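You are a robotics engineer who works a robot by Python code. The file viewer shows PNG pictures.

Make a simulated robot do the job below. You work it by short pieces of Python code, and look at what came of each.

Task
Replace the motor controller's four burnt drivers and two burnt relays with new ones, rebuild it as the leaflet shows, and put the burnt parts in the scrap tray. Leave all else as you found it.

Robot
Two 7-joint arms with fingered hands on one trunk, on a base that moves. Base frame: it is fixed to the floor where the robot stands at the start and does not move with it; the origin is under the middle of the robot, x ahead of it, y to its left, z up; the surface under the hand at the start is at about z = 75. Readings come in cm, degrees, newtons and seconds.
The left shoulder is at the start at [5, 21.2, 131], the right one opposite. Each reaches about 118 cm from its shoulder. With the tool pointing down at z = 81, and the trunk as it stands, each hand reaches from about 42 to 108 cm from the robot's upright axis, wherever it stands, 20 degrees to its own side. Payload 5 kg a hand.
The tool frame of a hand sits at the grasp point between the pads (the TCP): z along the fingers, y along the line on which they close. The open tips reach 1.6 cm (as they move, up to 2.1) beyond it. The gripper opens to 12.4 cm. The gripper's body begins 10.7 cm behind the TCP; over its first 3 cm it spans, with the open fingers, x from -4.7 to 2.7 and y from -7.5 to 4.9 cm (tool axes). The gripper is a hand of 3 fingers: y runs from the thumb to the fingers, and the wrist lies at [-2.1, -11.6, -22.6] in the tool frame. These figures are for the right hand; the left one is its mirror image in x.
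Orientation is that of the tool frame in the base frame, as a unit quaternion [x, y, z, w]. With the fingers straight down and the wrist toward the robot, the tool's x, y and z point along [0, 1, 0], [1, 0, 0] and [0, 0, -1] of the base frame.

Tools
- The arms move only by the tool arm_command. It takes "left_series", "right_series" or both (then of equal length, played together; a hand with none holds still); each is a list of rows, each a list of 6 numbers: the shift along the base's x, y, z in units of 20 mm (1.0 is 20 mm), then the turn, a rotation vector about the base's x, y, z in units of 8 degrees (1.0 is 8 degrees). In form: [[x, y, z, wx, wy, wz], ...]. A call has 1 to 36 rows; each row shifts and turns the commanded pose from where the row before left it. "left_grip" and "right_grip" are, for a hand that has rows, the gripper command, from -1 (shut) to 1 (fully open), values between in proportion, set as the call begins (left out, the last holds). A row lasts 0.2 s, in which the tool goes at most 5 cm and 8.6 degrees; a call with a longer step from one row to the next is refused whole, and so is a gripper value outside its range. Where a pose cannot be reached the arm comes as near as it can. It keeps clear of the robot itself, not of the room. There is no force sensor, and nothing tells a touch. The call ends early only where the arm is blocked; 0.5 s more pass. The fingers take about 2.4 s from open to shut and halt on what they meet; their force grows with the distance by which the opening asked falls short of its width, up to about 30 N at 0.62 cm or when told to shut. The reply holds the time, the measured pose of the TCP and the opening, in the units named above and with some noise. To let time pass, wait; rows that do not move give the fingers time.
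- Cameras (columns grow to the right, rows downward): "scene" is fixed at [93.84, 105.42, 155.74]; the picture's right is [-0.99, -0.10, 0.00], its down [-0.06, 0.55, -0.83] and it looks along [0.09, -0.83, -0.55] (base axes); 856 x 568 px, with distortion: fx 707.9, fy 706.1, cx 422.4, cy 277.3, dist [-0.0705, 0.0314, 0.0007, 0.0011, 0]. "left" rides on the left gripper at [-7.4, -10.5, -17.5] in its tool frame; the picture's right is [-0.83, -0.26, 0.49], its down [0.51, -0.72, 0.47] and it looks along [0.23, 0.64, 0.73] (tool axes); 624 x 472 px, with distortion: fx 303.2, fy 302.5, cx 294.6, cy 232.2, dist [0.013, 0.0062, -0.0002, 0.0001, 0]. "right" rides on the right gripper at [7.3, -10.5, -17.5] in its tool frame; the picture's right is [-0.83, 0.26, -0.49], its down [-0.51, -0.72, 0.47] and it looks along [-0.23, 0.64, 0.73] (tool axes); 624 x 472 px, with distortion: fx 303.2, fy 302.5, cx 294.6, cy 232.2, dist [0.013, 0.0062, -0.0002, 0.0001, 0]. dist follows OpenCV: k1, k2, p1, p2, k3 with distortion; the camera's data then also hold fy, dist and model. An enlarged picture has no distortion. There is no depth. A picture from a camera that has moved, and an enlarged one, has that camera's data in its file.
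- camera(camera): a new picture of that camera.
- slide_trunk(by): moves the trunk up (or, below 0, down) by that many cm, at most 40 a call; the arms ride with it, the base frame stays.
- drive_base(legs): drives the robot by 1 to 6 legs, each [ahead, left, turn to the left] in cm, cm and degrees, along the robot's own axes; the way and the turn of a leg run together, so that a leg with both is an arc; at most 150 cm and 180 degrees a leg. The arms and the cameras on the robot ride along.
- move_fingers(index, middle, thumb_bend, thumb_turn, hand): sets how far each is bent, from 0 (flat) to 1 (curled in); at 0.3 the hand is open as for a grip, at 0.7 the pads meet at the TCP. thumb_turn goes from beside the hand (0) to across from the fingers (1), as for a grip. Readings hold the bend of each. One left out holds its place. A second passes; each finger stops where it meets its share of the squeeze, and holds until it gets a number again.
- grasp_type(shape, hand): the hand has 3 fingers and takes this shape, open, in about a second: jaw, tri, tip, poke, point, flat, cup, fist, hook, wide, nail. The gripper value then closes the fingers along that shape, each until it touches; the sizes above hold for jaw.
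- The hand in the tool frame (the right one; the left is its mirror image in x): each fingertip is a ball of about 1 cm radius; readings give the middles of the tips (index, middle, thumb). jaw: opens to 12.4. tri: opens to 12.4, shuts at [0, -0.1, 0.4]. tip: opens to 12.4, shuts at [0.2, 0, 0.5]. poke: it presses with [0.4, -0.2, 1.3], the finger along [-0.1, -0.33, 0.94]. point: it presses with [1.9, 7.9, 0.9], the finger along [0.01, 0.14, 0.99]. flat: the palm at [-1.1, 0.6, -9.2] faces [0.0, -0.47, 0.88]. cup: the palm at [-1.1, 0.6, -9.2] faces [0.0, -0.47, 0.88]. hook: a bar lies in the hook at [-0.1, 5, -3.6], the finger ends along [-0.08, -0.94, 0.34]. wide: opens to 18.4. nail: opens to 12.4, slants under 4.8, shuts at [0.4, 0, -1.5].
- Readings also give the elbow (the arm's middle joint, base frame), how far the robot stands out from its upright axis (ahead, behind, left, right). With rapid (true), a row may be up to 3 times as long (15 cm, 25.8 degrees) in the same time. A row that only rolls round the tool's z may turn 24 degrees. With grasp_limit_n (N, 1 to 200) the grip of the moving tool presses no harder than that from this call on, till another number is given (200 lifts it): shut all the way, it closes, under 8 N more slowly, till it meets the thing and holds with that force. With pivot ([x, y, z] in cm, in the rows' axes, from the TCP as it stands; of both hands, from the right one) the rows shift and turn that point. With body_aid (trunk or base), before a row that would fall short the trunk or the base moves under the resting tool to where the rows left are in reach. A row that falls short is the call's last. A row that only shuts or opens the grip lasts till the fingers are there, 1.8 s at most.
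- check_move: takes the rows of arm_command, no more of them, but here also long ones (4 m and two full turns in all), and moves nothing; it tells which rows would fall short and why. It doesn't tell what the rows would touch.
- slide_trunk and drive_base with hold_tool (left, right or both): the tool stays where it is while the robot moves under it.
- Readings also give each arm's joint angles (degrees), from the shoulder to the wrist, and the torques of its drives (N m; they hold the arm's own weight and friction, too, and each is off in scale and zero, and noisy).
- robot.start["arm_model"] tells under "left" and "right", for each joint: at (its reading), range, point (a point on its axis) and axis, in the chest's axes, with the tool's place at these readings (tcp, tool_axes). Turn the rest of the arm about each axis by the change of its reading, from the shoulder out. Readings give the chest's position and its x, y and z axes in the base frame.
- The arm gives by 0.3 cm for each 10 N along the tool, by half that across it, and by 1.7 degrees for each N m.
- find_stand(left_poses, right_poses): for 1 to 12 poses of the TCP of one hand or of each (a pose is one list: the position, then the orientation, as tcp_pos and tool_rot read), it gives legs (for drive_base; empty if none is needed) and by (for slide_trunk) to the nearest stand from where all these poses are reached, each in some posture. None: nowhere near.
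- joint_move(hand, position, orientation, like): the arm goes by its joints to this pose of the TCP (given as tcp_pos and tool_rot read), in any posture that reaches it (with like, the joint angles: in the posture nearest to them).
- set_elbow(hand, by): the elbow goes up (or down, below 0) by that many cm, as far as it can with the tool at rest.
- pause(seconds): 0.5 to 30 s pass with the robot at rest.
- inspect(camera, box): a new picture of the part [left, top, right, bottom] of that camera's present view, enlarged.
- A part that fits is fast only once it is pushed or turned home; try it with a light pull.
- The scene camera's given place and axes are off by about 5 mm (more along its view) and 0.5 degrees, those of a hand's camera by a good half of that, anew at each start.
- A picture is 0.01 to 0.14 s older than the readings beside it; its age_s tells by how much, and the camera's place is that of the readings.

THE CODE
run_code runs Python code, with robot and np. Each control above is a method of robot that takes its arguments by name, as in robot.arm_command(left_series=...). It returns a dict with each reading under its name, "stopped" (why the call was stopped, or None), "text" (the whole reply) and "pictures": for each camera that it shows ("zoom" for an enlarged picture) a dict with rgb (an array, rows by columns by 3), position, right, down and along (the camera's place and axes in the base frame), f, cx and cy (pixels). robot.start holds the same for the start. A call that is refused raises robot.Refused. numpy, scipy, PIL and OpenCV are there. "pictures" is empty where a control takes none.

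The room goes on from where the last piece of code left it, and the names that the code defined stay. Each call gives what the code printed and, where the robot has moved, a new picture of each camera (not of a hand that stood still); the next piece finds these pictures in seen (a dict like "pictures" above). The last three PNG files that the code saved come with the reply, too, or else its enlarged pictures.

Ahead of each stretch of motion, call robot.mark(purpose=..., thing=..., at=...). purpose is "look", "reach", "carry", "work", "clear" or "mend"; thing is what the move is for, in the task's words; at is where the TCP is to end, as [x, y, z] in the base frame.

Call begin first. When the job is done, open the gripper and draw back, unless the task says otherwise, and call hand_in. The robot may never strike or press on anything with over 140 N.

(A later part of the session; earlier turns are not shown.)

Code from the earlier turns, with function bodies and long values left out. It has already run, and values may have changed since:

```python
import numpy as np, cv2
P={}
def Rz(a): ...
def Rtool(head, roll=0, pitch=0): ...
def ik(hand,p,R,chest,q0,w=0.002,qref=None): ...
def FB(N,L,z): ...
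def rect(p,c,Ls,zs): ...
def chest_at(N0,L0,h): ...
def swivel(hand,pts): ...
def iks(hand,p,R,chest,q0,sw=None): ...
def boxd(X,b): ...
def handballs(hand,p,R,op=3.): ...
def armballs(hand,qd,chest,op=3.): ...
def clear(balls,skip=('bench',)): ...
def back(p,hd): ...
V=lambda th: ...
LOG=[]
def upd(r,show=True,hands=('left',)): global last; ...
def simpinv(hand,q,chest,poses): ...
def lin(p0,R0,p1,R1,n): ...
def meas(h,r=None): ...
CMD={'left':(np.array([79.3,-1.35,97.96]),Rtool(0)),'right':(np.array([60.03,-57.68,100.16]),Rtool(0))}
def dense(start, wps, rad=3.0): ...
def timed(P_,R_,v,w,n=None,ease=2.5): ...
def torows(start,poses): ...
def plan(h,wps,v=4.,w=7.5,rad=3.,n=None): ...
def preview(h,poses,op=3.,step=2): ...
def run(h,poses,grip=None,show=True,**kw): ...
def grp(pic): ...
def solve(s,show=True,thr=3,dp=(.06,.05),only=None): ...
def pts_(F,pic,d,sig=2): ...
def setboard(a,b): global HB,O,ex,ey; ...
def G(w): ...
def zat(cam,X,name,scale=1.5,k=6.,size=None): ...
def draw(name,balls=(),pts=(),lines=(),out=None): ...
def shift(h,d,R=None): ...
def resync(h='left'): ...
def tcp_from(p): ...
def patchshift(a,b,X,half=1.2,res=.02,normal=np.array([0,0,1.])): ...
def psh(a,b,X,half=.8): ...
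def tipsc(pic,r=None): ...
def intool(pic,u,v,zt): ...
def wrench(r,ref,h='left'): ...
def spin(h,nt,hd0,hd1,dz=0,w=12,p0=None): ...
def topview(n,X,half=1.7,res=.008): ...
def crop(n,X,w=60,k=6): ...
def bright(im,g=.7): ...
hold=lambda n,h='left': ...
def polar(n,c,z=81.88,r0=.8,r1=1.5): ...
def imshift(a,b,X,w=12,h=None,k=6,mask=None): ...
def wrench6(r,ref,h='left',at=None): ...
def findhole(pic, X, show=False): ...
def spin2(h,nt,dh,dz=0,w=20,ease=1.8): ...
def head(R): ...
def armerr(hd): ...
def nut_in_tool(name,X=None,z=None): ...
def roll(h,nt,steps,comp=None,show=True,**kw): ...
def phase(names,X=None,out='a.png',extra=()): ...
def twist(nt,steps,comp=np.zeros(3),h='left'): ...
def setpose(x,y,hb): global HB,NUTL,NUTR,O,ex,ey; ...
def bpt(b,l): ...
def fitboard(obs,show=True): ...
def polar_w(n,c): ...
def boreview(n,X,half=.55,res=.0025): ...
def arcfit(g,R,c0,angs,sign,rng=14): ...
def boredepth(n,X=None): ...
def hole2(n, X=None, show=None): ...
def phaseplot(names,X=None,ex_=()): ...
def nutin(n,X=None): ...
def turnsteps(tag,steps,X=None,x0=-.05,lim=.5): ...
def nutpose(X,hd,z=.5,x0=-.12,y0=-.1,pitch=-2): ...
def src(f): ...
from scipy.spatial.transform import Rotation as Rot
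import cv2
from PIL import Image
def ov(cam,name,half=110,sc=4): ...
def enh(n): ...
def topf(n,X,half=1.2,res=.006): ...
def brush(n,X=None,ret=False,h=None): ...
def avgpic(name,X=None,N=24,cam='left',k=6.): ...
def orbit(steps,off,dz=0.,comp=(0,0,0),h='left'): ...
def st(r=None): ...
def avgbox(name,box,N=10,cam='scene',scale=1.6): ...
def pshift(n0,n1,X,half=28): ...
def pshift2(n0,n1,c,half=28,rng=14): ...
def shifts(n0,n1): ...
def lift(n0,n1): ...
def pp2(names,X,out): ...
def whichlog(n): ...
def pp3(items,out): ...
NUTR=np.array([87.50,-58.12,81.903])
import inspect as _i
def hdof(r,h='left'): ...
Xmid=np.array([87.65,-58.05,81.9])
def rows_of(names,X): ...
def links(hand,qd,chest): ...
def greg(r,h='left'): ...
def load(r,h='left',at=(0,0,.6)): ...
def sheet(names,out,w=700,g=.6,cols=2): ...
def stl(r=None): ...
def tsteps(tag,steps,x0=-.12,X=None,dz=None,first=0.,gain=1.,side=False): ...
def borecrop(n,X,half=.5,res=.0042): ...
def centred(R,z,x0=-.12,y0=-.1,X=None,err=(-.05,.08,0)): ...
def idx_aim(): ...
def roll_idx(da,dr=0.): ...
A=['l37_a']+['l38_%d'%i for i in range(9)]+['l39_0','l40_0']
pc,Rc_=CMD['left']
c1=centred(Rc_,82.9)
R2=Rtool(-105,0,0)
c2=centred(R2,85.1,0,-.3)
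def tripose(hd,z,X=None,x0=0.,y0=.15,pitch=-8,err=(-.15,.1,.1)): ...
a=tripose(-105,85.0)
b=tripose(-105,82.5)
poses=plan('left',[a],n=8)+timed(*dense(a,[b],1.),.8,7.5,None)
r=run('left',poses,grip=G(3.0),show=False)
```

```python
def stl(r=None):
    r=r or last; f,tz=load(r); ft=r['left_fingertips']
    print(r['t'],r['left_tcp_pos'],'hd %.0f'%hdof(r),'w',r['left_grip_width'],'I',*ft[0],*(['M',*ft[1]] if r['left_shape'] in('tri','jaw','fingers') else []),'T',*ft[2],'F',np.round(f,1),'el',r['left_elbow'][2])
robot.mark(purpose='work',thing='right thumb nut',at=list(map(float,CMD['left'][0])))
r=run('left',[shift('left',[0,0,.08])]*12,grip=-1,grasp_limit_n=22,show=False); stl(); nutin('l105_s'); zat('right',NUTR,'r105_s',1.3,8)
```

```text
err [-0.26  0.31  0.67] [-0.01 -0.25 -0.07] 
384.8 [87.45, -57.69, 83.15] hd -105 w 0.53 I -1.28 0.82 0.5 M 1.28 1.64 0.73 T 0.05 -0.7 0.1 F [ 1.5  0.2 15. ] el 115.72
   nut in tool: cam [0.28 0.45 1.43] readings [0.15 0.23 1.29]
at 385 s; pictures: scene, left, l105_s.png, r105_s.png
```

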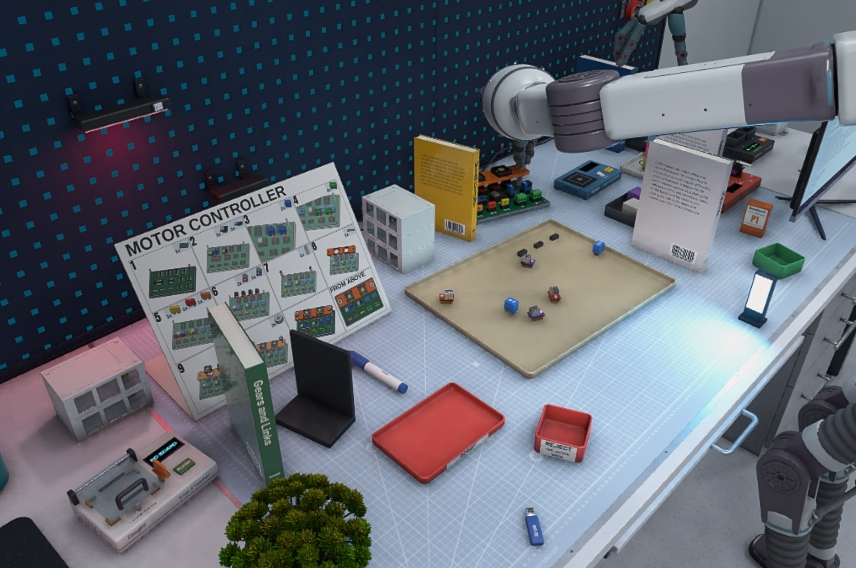

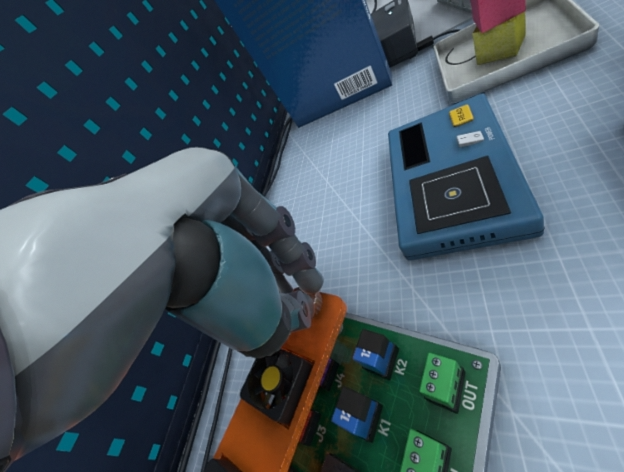

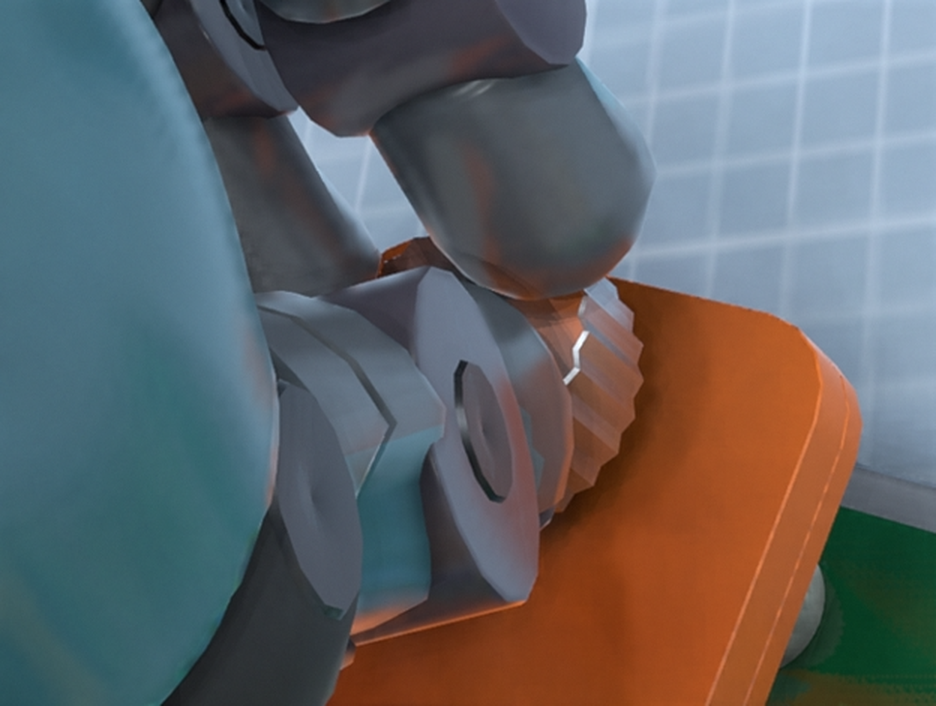

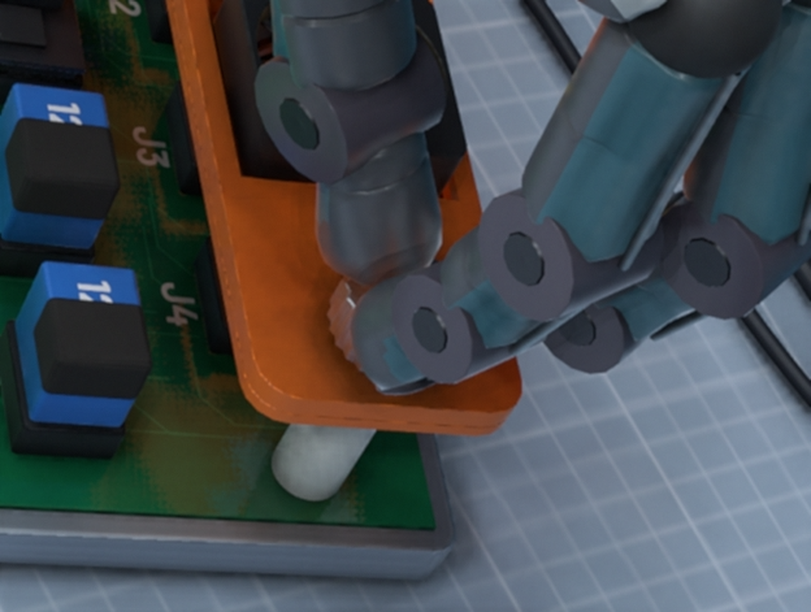

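```python
def rimstrip(n,X=None,r0=1.0,r1=1.4):
    X=NUTR if X is None else X
    im=bright(polar(n,X,r0=r0,r1=r1),.6).copy(); cv2.putText(im,n,(5,20),0,.6,(255,255,0),2); return im
def wpivot(steps,X=None,dz=0.,comp=(0,0,0),err=(-.15,.1,0)):
    X=NUTR if X is None else X; p0,R0=CMD['left']; piv=X-np.array(err); out=[]; n=len(steps)
    for i,a in enumerate(np.cumsum(steps)):
        f=(i+1)/n; out.append((piv+Rz(a)@(p0-piv)+f*(np.array(comp,float)+[0,0,dz]),Rz(a)@R0))
    return out
zat('right',NUTR,'r106_s',1.,12); nm=[]
for k in range(3):
    r=run('left',wpivot([6]),show=False); stl(); nm.append('l106_%d'%k); zat('left',NUTR,nm[-1],1.,6); zat('right',NUTR,'r106_%d'%k,1.,12)
sheet(['l105_s']+nm,'a.png'); sheet(['r106_s','r106_0','r106_1','r106_2'],'b.png')
```

```text
err [-0.2   0.25  0.77] [ 0.38 -0.24 -0.53] 
385.5 [87.49, -57.75, 83.25] hd -100 w 0.48 I -1.34 0.82 0.4 M 1.28 1.64 0.73 T 0.22 -0.69 0.11 F [ 3.6  1.4 14.8] el 117.28
  err [-0.21  0.14  0.8 ] [ 0.19 -0.13 -0.44] 
386.2 [87.45, -57.86, 83.28] hd -93 w 0.43 I -1.34 0.82 0.4 M 1.31 1.45 0.7 T 0.22 -0.69 0.11 F [ 2.3  1.9 14.2] el 118.94
  err [-0.33  0.15  0.88] [-0.03 -0.17 -0.46] 
387.0 [87.31, -57.85, 83.36] hd -87 w 0.42 I -1.34 0.82 0.4 M 1.31 1.45 0.7 T 0.29 -0.63 0.1 F [ 3.4 -0.1 13.5] el 121.53
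at 387 s; pictures: scene, left, r106_2.png, a.png, b.png
```

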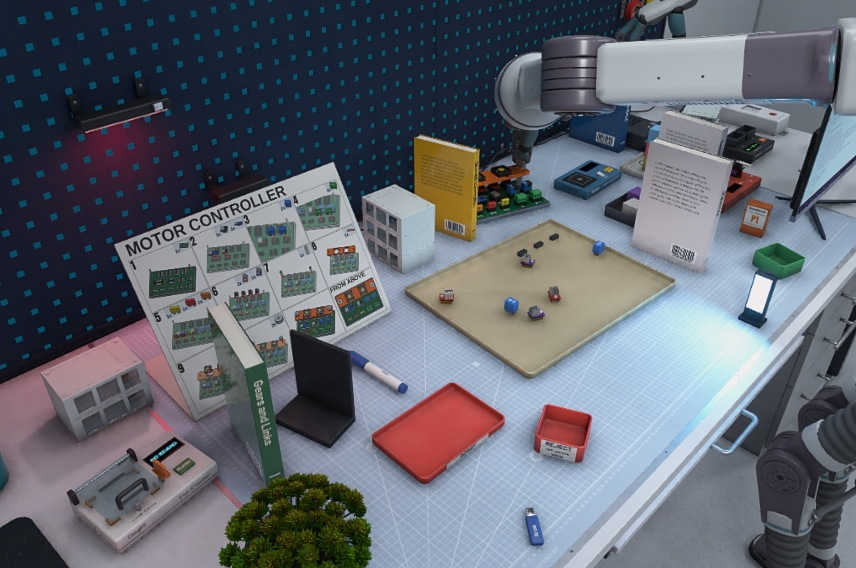

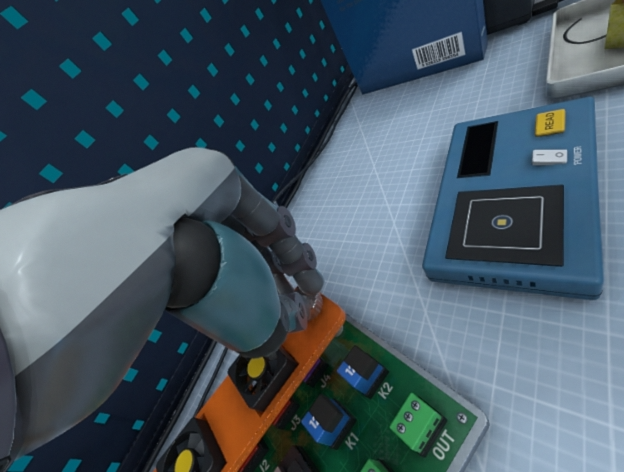

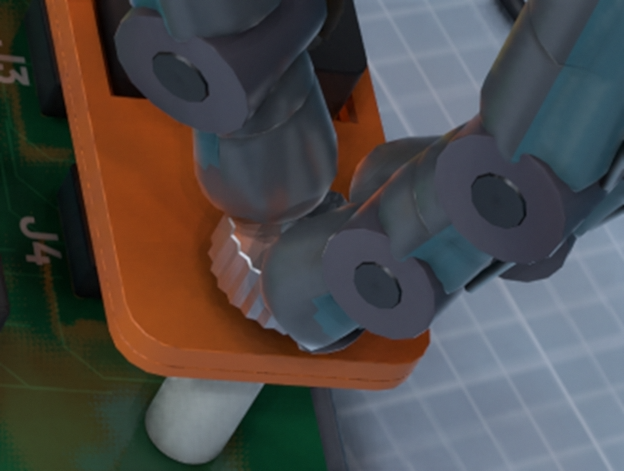

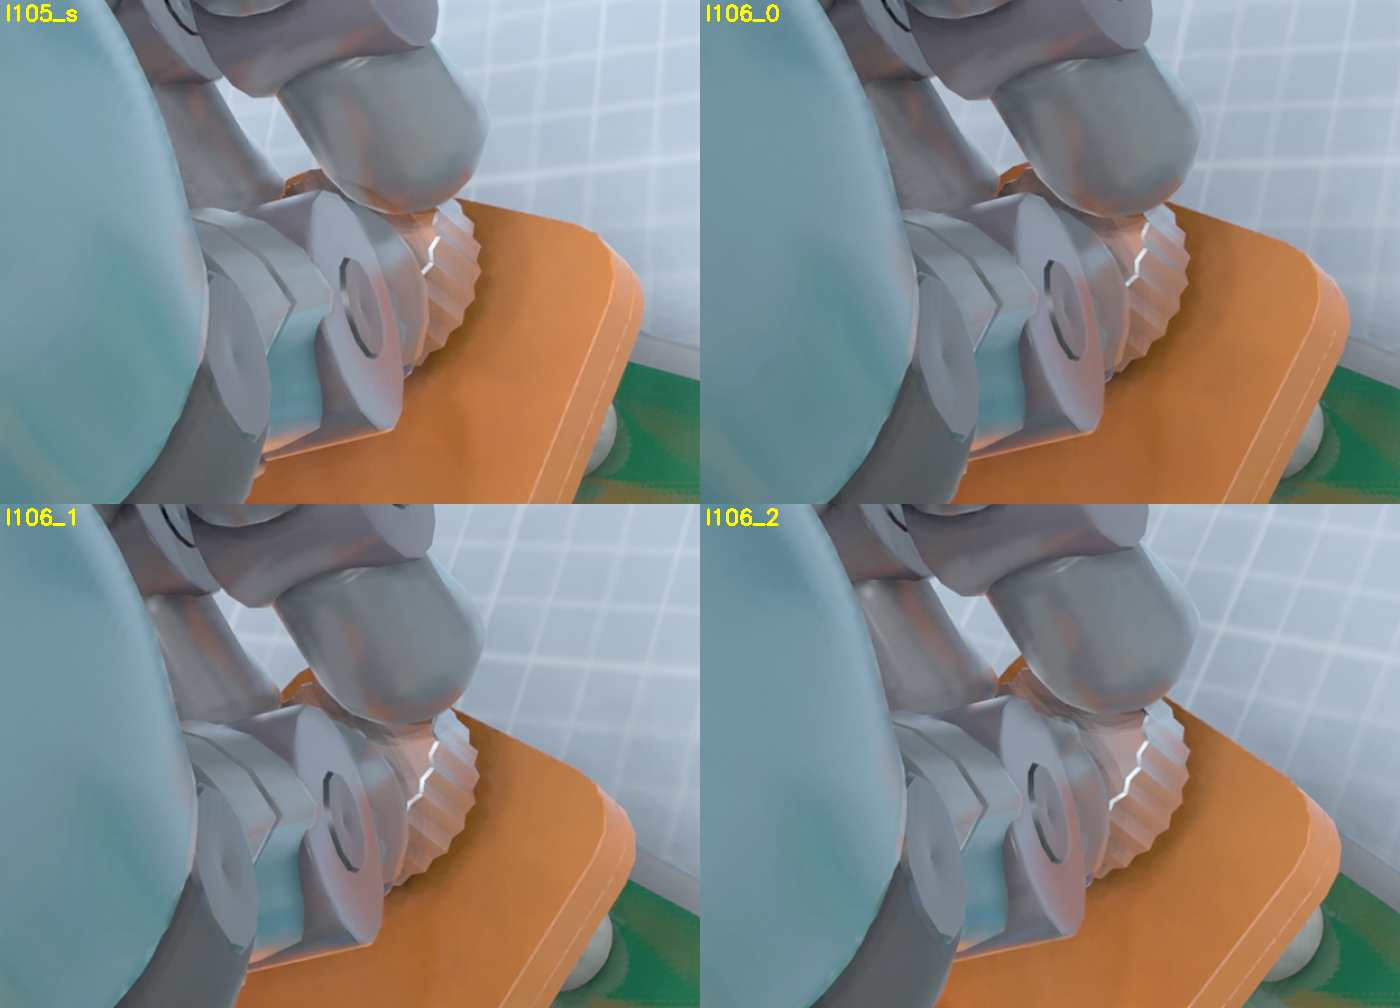

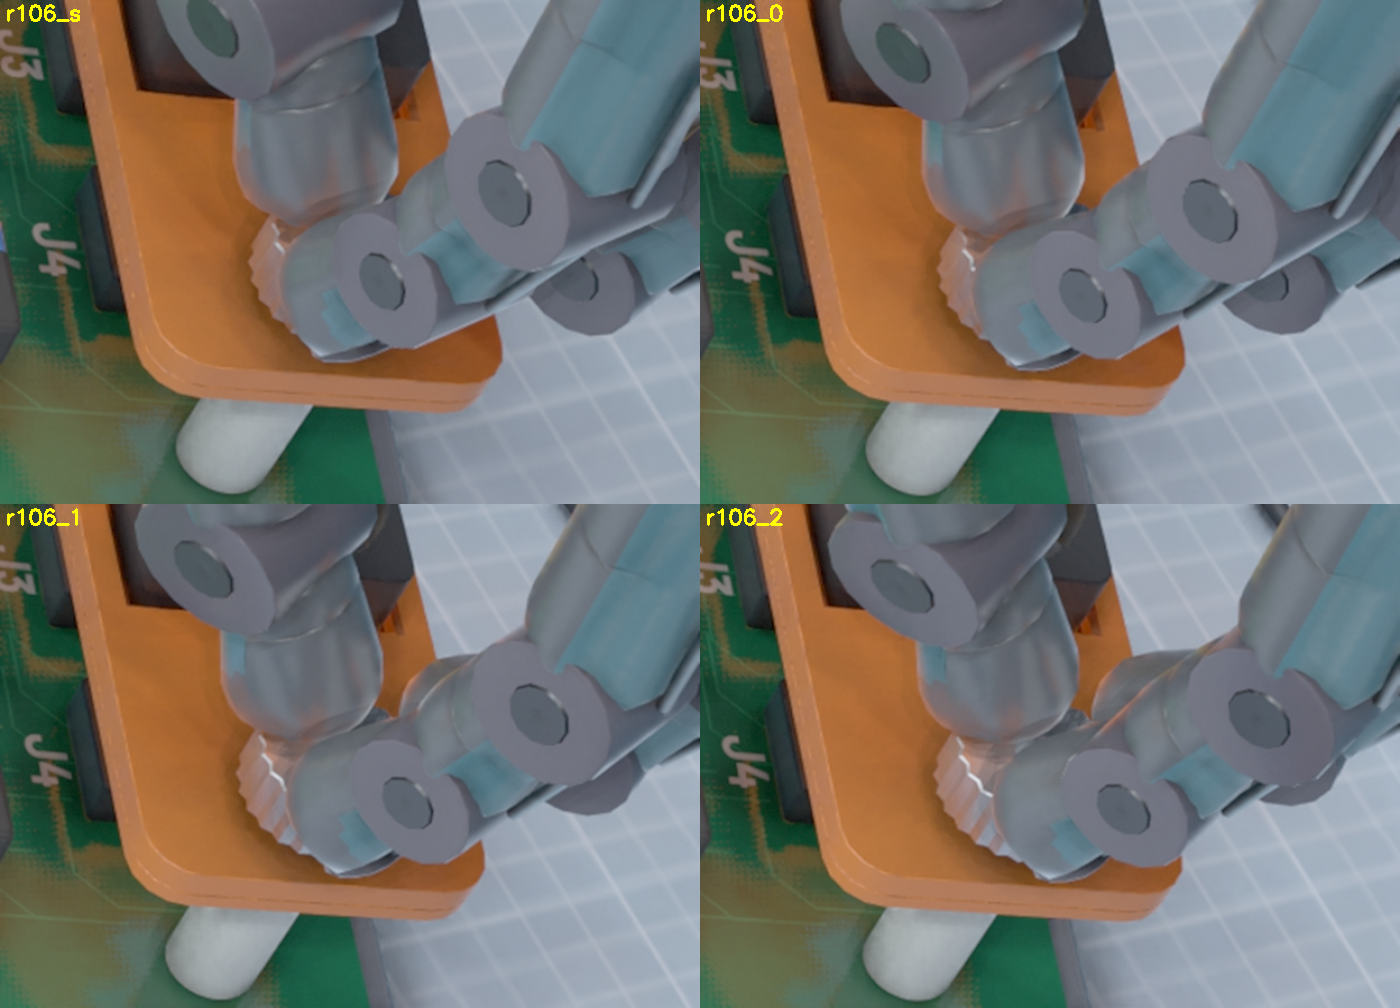

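```python
def aligned(names,c0,half,crop,sc=4):
    out=[]
    for n in names:
        d=pshift2(names[0],n,c0,half,40); M=np.float32([[sc,0,-(crop[0]+d[0])*sc],[0,sc,-(crop[1]+d[1])*sc]])
        im=cv2.warpAffine(bright(np.clip(P[n]['rgb'],0,255).astype(np.uint8),.6),M,((crop[2]-crop[0])*sc,(crop[3]-crop[1])*sc),flags=cv2.INTER_CUBIC).copy()
        for y in range(0,im.shape[0],40): cv2.line(im,(0,y),(14,y),(0,255,0),1)
        cv2.putText(im,n,(5,20),0,.6,(255,255,0),2); out.append(im)
    return np.hstack(out)
im=aligned(['r106_s','r106_0','r106_1','r106_2'],(160,360),50,(210,190,295,330))
for y in range(0,im.shape[0],40): cv2.line(im,(0,y),(im.shape[1],y),(0,255,0),1)
Image.fromarray(im).save('a.png')
```

```text
at 387 s; pictures: a.png
```

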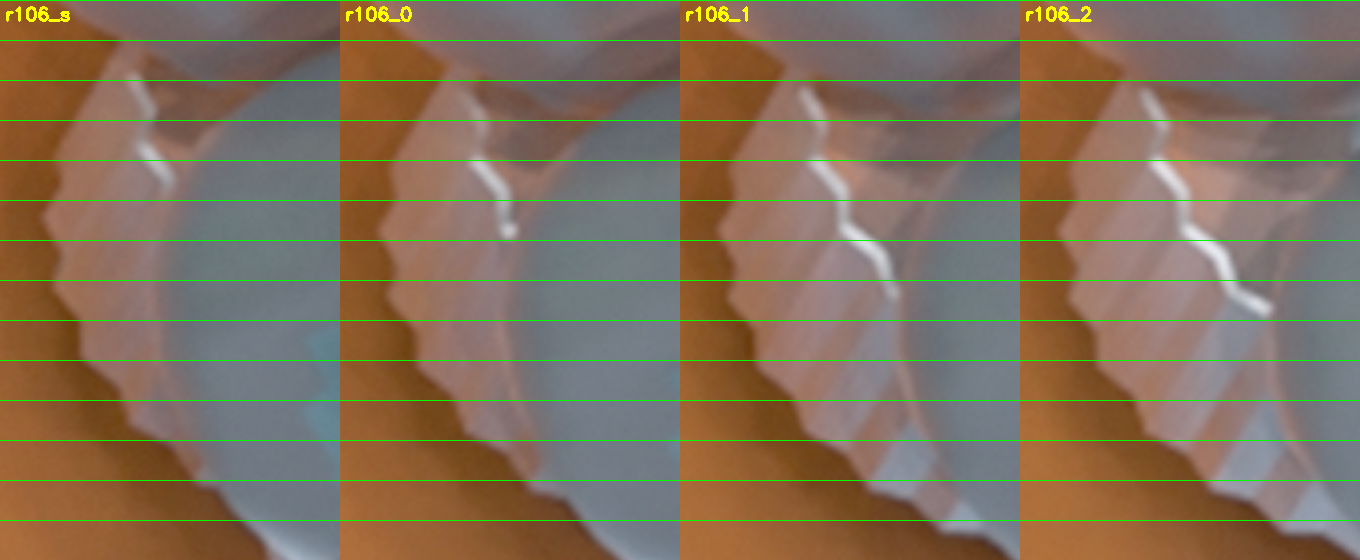

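```python
b=tripose(-87,82.6,pitch=-5,y0=.15)
robot.mark(purpose='mend',thing='right thumb nut',at=list(map(float,b[0])))
r=run('left',[CMD['left']]*2+[b]*2,grip=G(2.5),grasp_limit_n=200,show=False); stl(); nutin('l107_a')
r=run('left',hold(6),grip=G(.8),show=False); stl(); nutin('l107_s')
```

```text
err [-0.07  0.06  0.28] [-0.39  0.24  0.08] 
388.9 [87.57, -57.96, 82.78] hd -87 w 2.53 I -1.19 2.2 0.53 M 1.28 2.3 0.59 T 0.04 -2.34 0.39 F [0.3 1.  0.7] el 121.62
   nut in tool: cam [0.06 0.31 0.88] readings [-0.07  0.07  0.89]
  err [-0.01  0.07  0.75] [-0.05  0.13 -0.02] 
391.2 [87.63, -57.95, 83.25] hd -87 w 1.21 I -1.28 1.12 0.25 M 1.41 1.54 0.41 T -0.1 -0.82 0.05 F [-0.9  0.1 11.2] el 121.8
   nut in tool: cam [-0.16 -0.12  1.39] readings [-0.14  0.04  1.36]
at 391 s; pictures: scene, left, l107_a.png, l107_s.png
```

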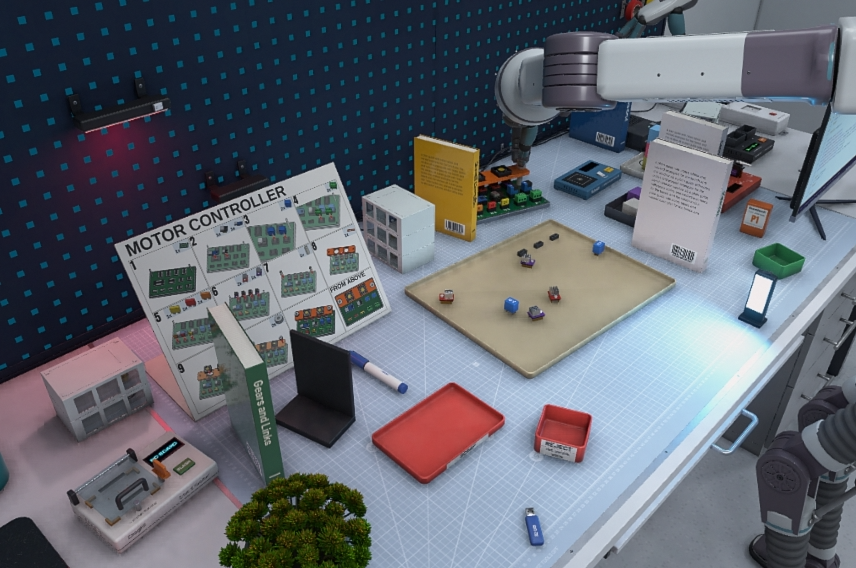

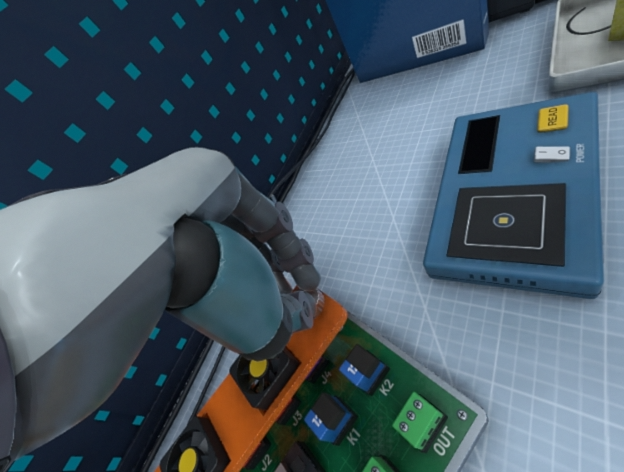

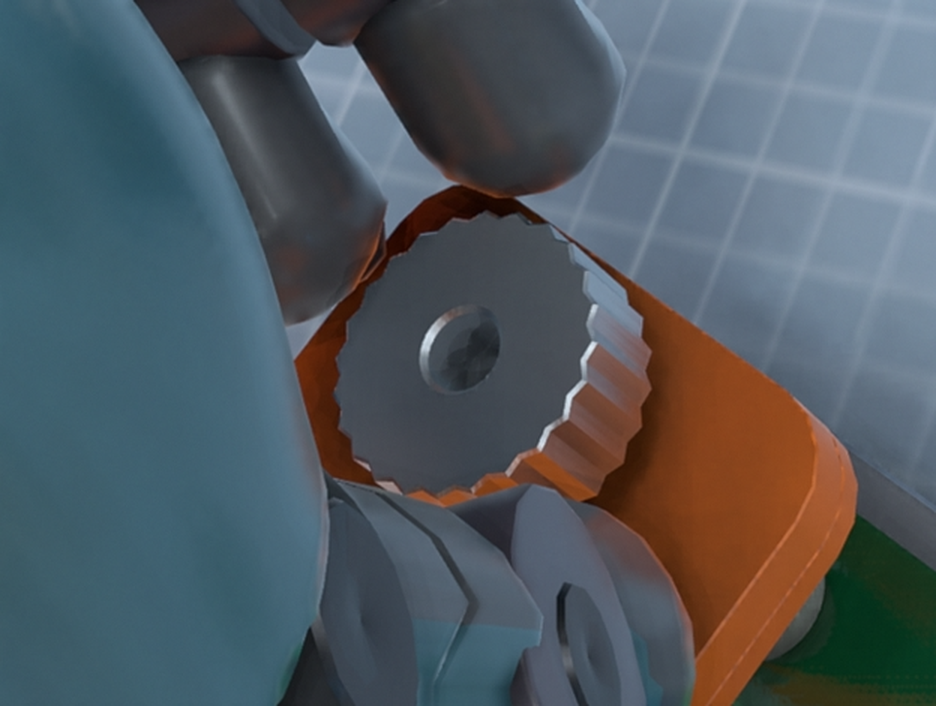

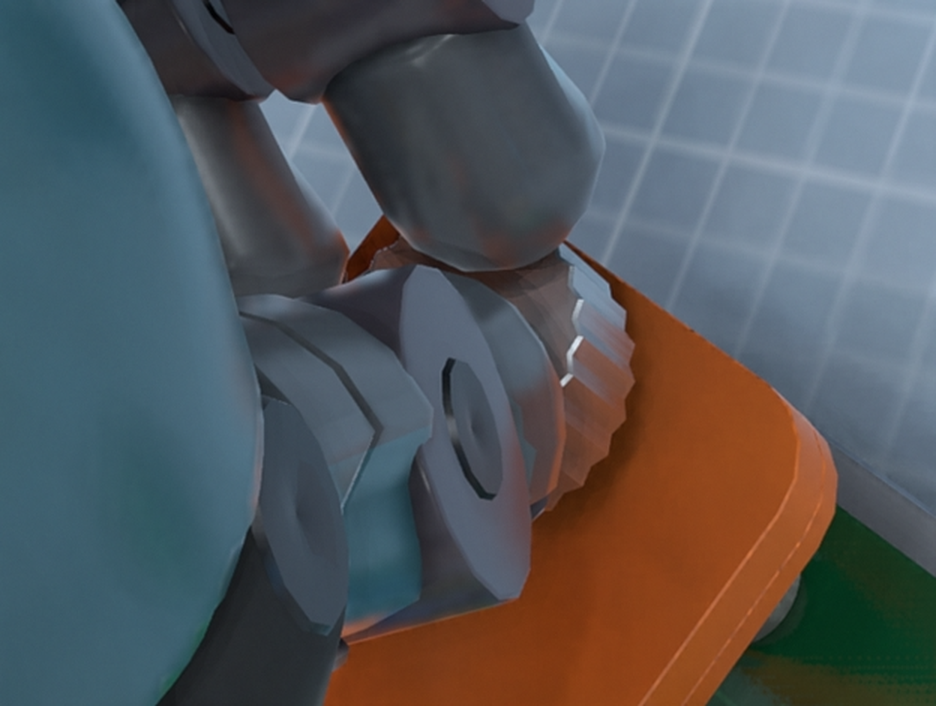

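```python
def dists(r=None,n=None):
    r=r or last; R_=Rot.from_quat(r['left_tool_rot']).as_matrix(); p_=np.array(r['left_tcp_pos']); out=[]
    X=NUTR if n is None else n
    for t in r['left_fingertips']:
        w_=p_+R_@np.array(t); out.append((round(float(np.linalg.norm((w_-X)[:2])),2),round(float(w_[2]),2)))
    print('   dist,z I M T',out)
b=tripose(-87,82.45,pitch=-4,y0=.2,err=(-.07,.06,.25))
robot.mark(purpose='mend',thing='right thumb nut',at=list(map(float,b[0])))
r=run('left',[CMD['left']]*2+[b]*2,grip=G(2.4),grasp_limit_n=12,show=False); stl(); dists()
r=run('left',hold(10),grip=-1,show=False); stl(); dists(); nutin('l108_s')
```

```text
err [-0.12  0.21  0.31] [ 0.21  0.22 -0.03] 
393.2 [87.44, -57.73, 82.51] hd -87 w 2.37 I -1.16 2.26 0.46 M 1.15 2.14 0.47 T 0.01 -2.26 0.42 F [0.5 1.  4. ] el 121.81
   dist,z I M T [(2.24, 82.2), (2.09, 82.18), (2.62, 81.94)]
  err [-0.08  0.21  0.27] [-0.02  0.22 -0.03] 
396.1 [87.48, -57.73, 82.47] hd -87 w 0.66 I -1.39 1.27 0.62 M 1.32 1.29 0.49 T -0.16 -1.35 0.3 F [-0.7  0.4  4.5] el 121.3
   dist,z I M T [(1.67, 81.95), (1.61, 82.07), (1.72, 82.08)]
   nut in tool: cam [0.04 0.49 0.66] readings [0.   0.35 0.59]
at 396 s; pictures: scene, left, l108_s.png
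```

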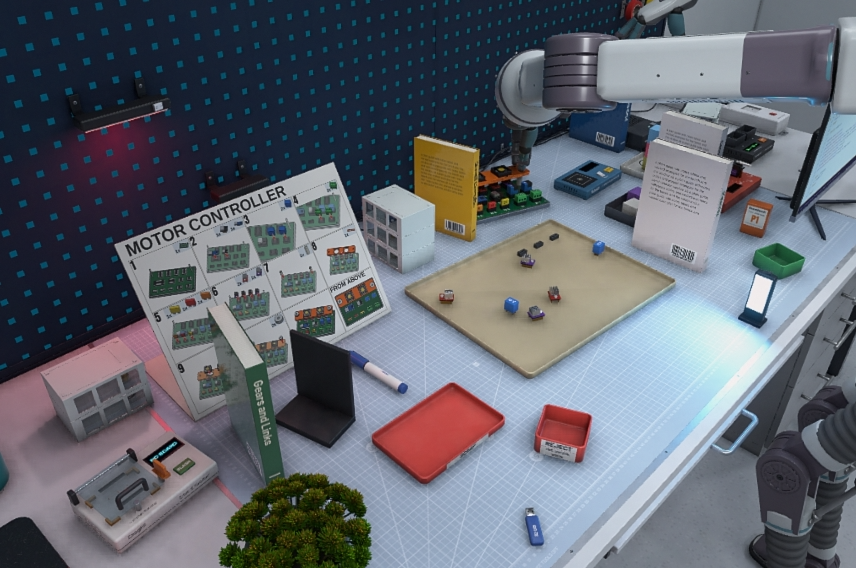

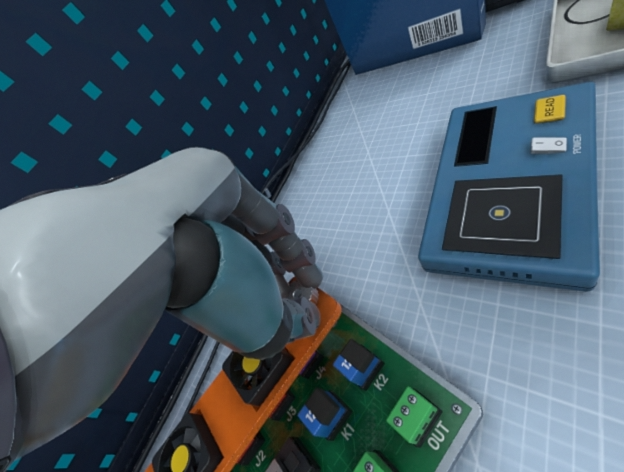

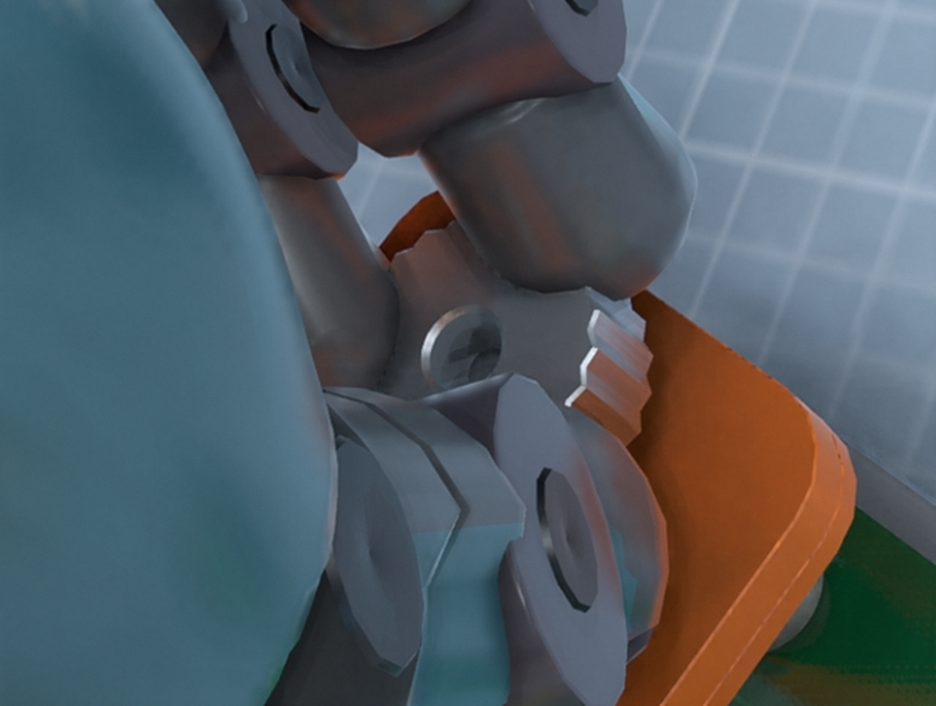

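```python
robot.mark(purpose='work',thing='right thumb nut',at=list(map(float,CMD['left'][0])))
nm=[]
for k,a in enumerate([5,5,8,8,8]):
    r=run('left',wpivot([a],err=(-.08,.15,0)),show=False); stl(); dists(); nm.append('l108_%d'%k); zat('left',NUTR,nm[-1],1.,6)
    if r['left_tcp_pos'][2]>82.9 or abs(r['left_fingertips'][2][0])>.6: break
Image.fromarray(rows_of(['l107_a','l108_s']+nm,NUTR)).save('a.png')
```

```text
err [-0.14  0.24  0.27] [-0.04  0.26 -0.43] 
396.9 [87.39, -57.71, 82.47] hd -82 w 0.5 I -1.28 1.22 0.55 M 1.32 1.29 0.49 T 0.02 -1.27 0.26 F [-0.2 -1.4  1.1] el 122.99
   dist,z I M T [(1.58, 82.01), (1.55, 82.07), (1.67, 82.12)]
  err [-0.13  0.05  0.36] [-0.14 -0.15 -0.24] 
397.6 [87.37, -57.9, 82.56] hd -77 w 0.52 I -1.27 1.13 0.56 M 1.23 1.34 0.52 T 0.17 -1.29 0.38 F [-1.6 -2.5  1.2] el 124.62
   dist,z I M T [(1.63, 82.08), (1.61, 82.14), (1.51, 82.09)]
  err [-0.14  0.13  0.25] [-0.2   0.   -0.14] 
398.3 [87.32, -57.84, 82.45] hd -69 w 0.44 I -1.27 1.13 0.56 M 1.3 1.4 0.5 T 0.17 -1.29 0.38 F [ 0.8 -1.3  3.1] el 124.16
   dist,z I M T [(1.58, 81.98), (1.66, 82.05), (1.59, 81.98)]
  err [-0.23  0.33  0.31] [-0.18  0.15 -0.27] 
399.0 [87.19, -57.66, 82.51] hd -61 w 0.32 I -1.33 1.09 0.59 M 1.25 1.37 0.69 T 0.1 -1.16 0.3 F [ 0.9 -0.4  2.9] el 123.51
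   dist,z I M T [(1.5, 82.0), (1.48, 81.91), (1.69, 82.13)]
  err [-0.2   0.16  0.29] [-0.35  0.37 -0.26] 
399.7 [87.18, -57.85, 82.49] hd -53 w 0.35 I -1.33 1.09 0.59 M 1.32 1.25 0.62 T 0.23 -1.28 0.29 F [0.3 3.8 9.4] el 123.02
   dist,z I M T [(1.6, 81.99), (1.51, 81.95), (1.67, 82.11)]
at 400 s; pictures: scene, left, l108_3.png, l108_4.png, a.png
```

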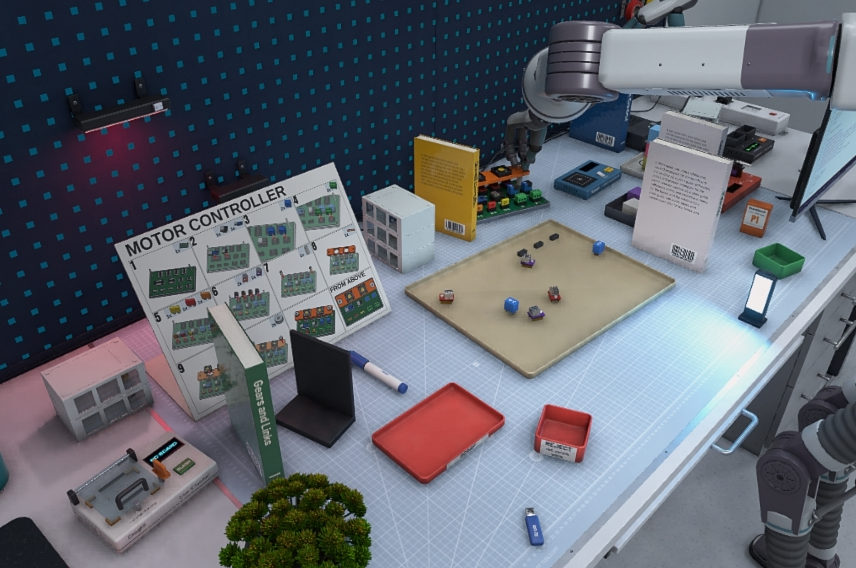

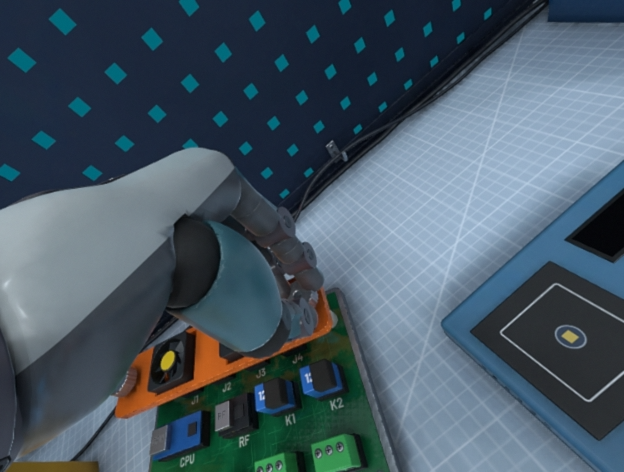

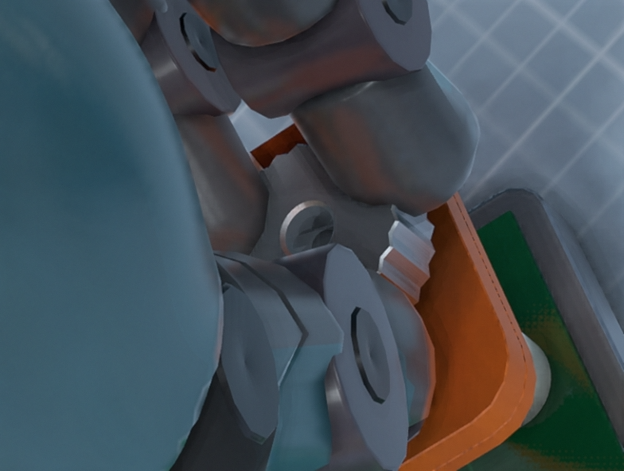

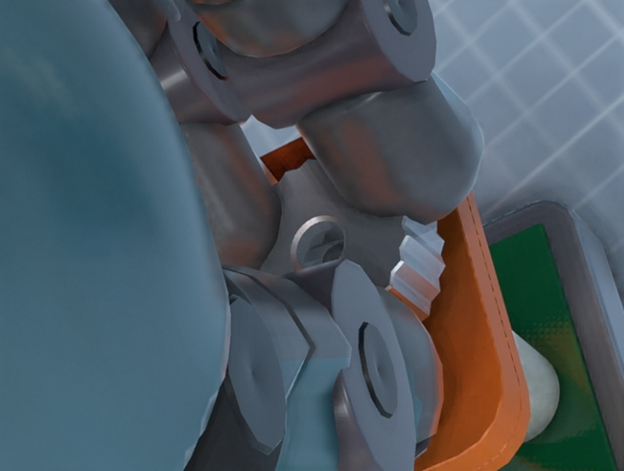

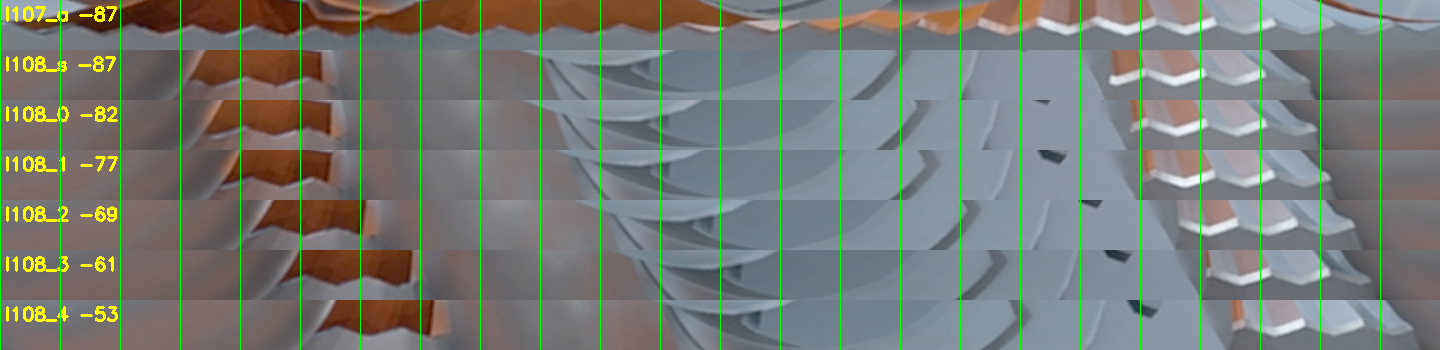

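```python
nm=[]
for k,(a,dz) in enumerate([([8,8],.1),([8,8,4],0),([8,8,2],0),([8,8,3],0)]):
    r=run('left',wpivot(a,dz=dz,err=(-.12,.15,0)),show=False); stl(); dists(); nm.append('l109_%d'%k); zat('left',NUTR,nm[-1],1.,6)
    if r['left_tcp_pos'][2]>82.9 or abs(r['left_fingertips'][2][0])>.6: break
Image.fromarray(rows_of(['l108_4']+nm,NUTR)).save('a.png')
zat('scene',NUTR,'s109',1.3,12)
```

```text
err [-0.1   0.11  0.22] [-0.   -0.19 -0.12] 
400.7 [87.22, -57.98, 82.52] hd -37 w 0.06 I -1.46 0.92 0.64 M 1.18 1.26 0.57 T 0.15 -1.27 0.41 F [1.1 2.1 5. ] el 121.84
   dist,z I M T [(1.65, 81.95), (1.5, 82.04), (1.55, 82.02)]
  err [-0.1   0.17  0.33] [ 0.01 -0.18 -0.24] 
401.8 [87.17, -58.03, 82.63] hd -17 w 0.11 I -1.4 1.13 0.69 M 1.3 1.19 0.57 T 0.15 -1.27 0.41 F [1.5 2.4 5. ] el 120.7
   dist,z I M T [(1.64, 82.02), (1.56, 82.15), (1.58, 82.13)]
  err [-0.09  0.05  0.22] [-0.11  0.19 -0.27] 
402.9 [87.18, -58.26, 82.52] hd 1 w 0.0 I -1.48 1.04 0.6 M 1.19 1.16 0.65 T 0.18 -1.35 0.35 F [ 1.5 -0.1 -1.1] el 119.75
   dist,z I M T [(1.78, 81.99), (1.37, 81.95), (1.65, 82.08)]
  err [-0.08 -0.01  0.04] [ 0.15  0.32 -0.27] 
404.0 [87.22, -58.44, 82.34] hd 20 w 0.0 I -1.37 0.93 0.51 M 1.29 1.26 0.65 T 0.45 -1.32 0.43 F [ 4.8  0.9 -0.1] el 118.03
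   dist,z I M T [(1.68, 81.89), (1.43, 81.78), (1.68, 81.83)]
at 404 s; pictures: scene, left, l109_3.png, a.png, s109.png
```

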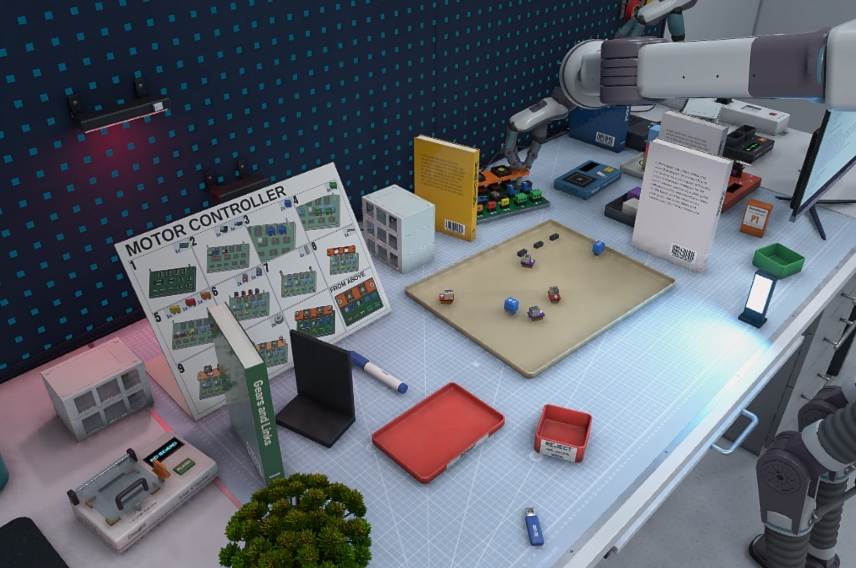

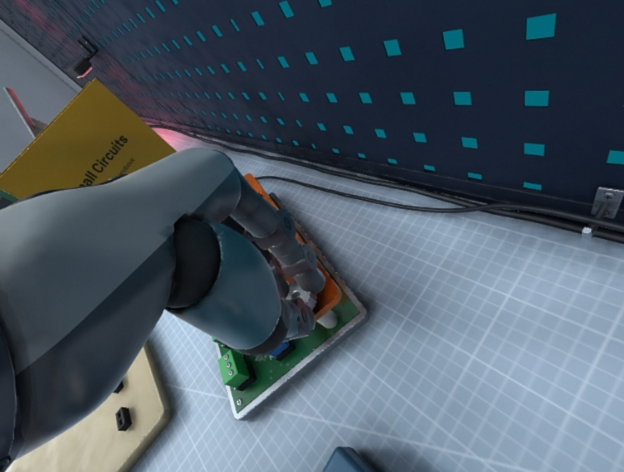

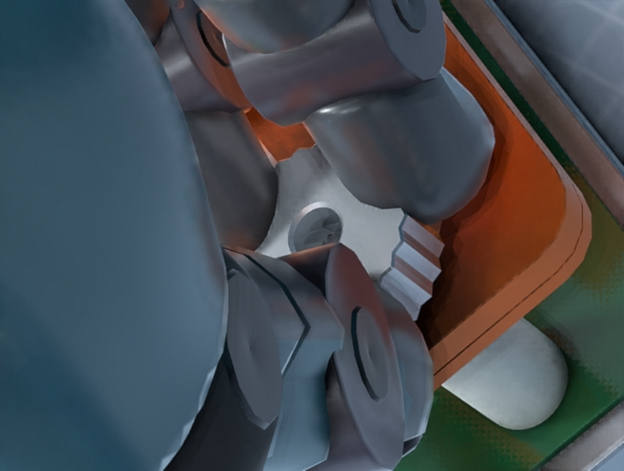

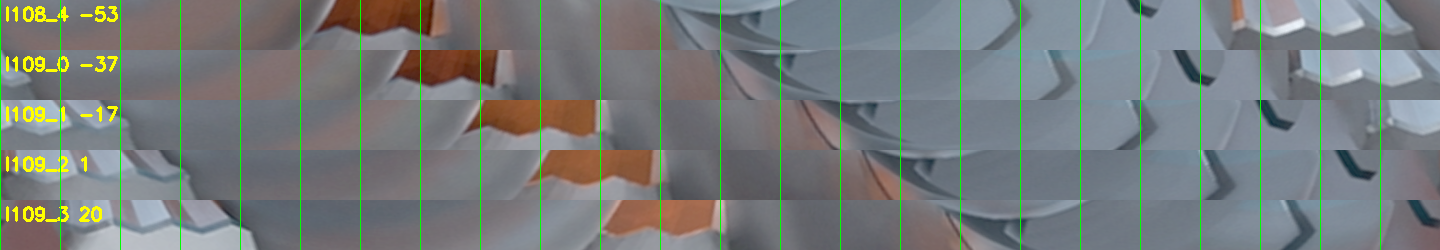

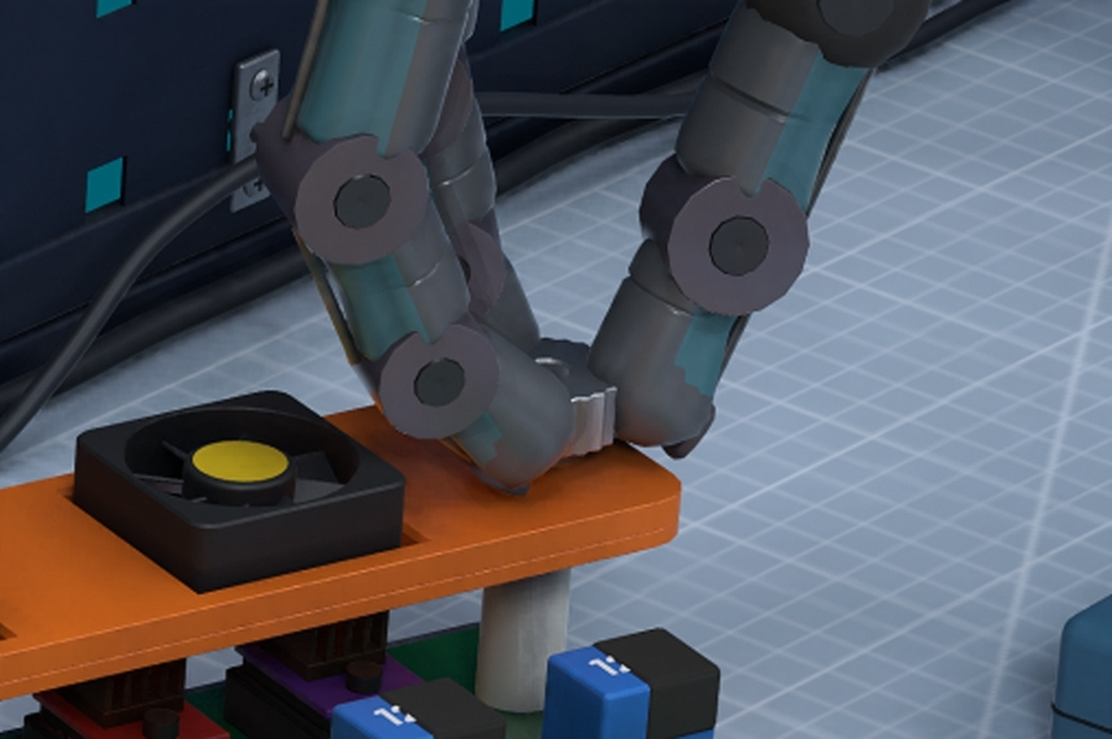

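```python
def back(h0,h1,z=82.75,X=None,step=8.4,lead=2,pitch=-4,y0=.3,err=(-.1,.12,.2),zend=None):
    n=int(np.ceil(abs(h1-h0)/step)); hs=np.linspace(h0,h1,n+1)[1:]
    out=[CMD['left']]*lead+[tripose(h,z,X,0,y0,pitch,err) for h in hs]
    if zend is not None: out[-1]=tripose(h1,zend,X,0,y0,pitch,err)
    return out
robot.mark(purpose='work',thing='right thumb nut',at=list(map(float,tripose(-105,82.5)[0])))
r=run('left',back(20,-105,zend=82.5),grip=G(2.5),show=False); stl(); dists()
avgpic('l110_a',NUTR,8,'left',6.); o=boredepth('l110_a'); o2=boredepth('l104_a'); zat('right',NUTR,'r110',1.3,12)
Image.fromarray(np.hstack([o2,o])).save('a.png'); Image.fromarray(np.hstack([borecrop(n,NUTR) for n in ('l104_a','l105_a','l107_a','l110_a')])).save('b.png')
```

```text
err [-0.18  0.13  0.3 ] [-0.04  0.05 -0.3 ] 
408.9 [87.51, -57.78, 82.6] hd -105 w 2.57 I -1.2 2.25 0.49 M 1.21 2.2 0.47 T -0.06 -2.43 0.31 F [-0.5 -0.3  2.9] el 117.23
   dist,z I M T [(2.33, 82.27), (2.21, 82.29), (2.74, 82.12)]
l110_a rise cm 0.061
l104_a rise cm -0.008
at 409 s; pictures: scene, left, r110.png, a.png, b.png
```

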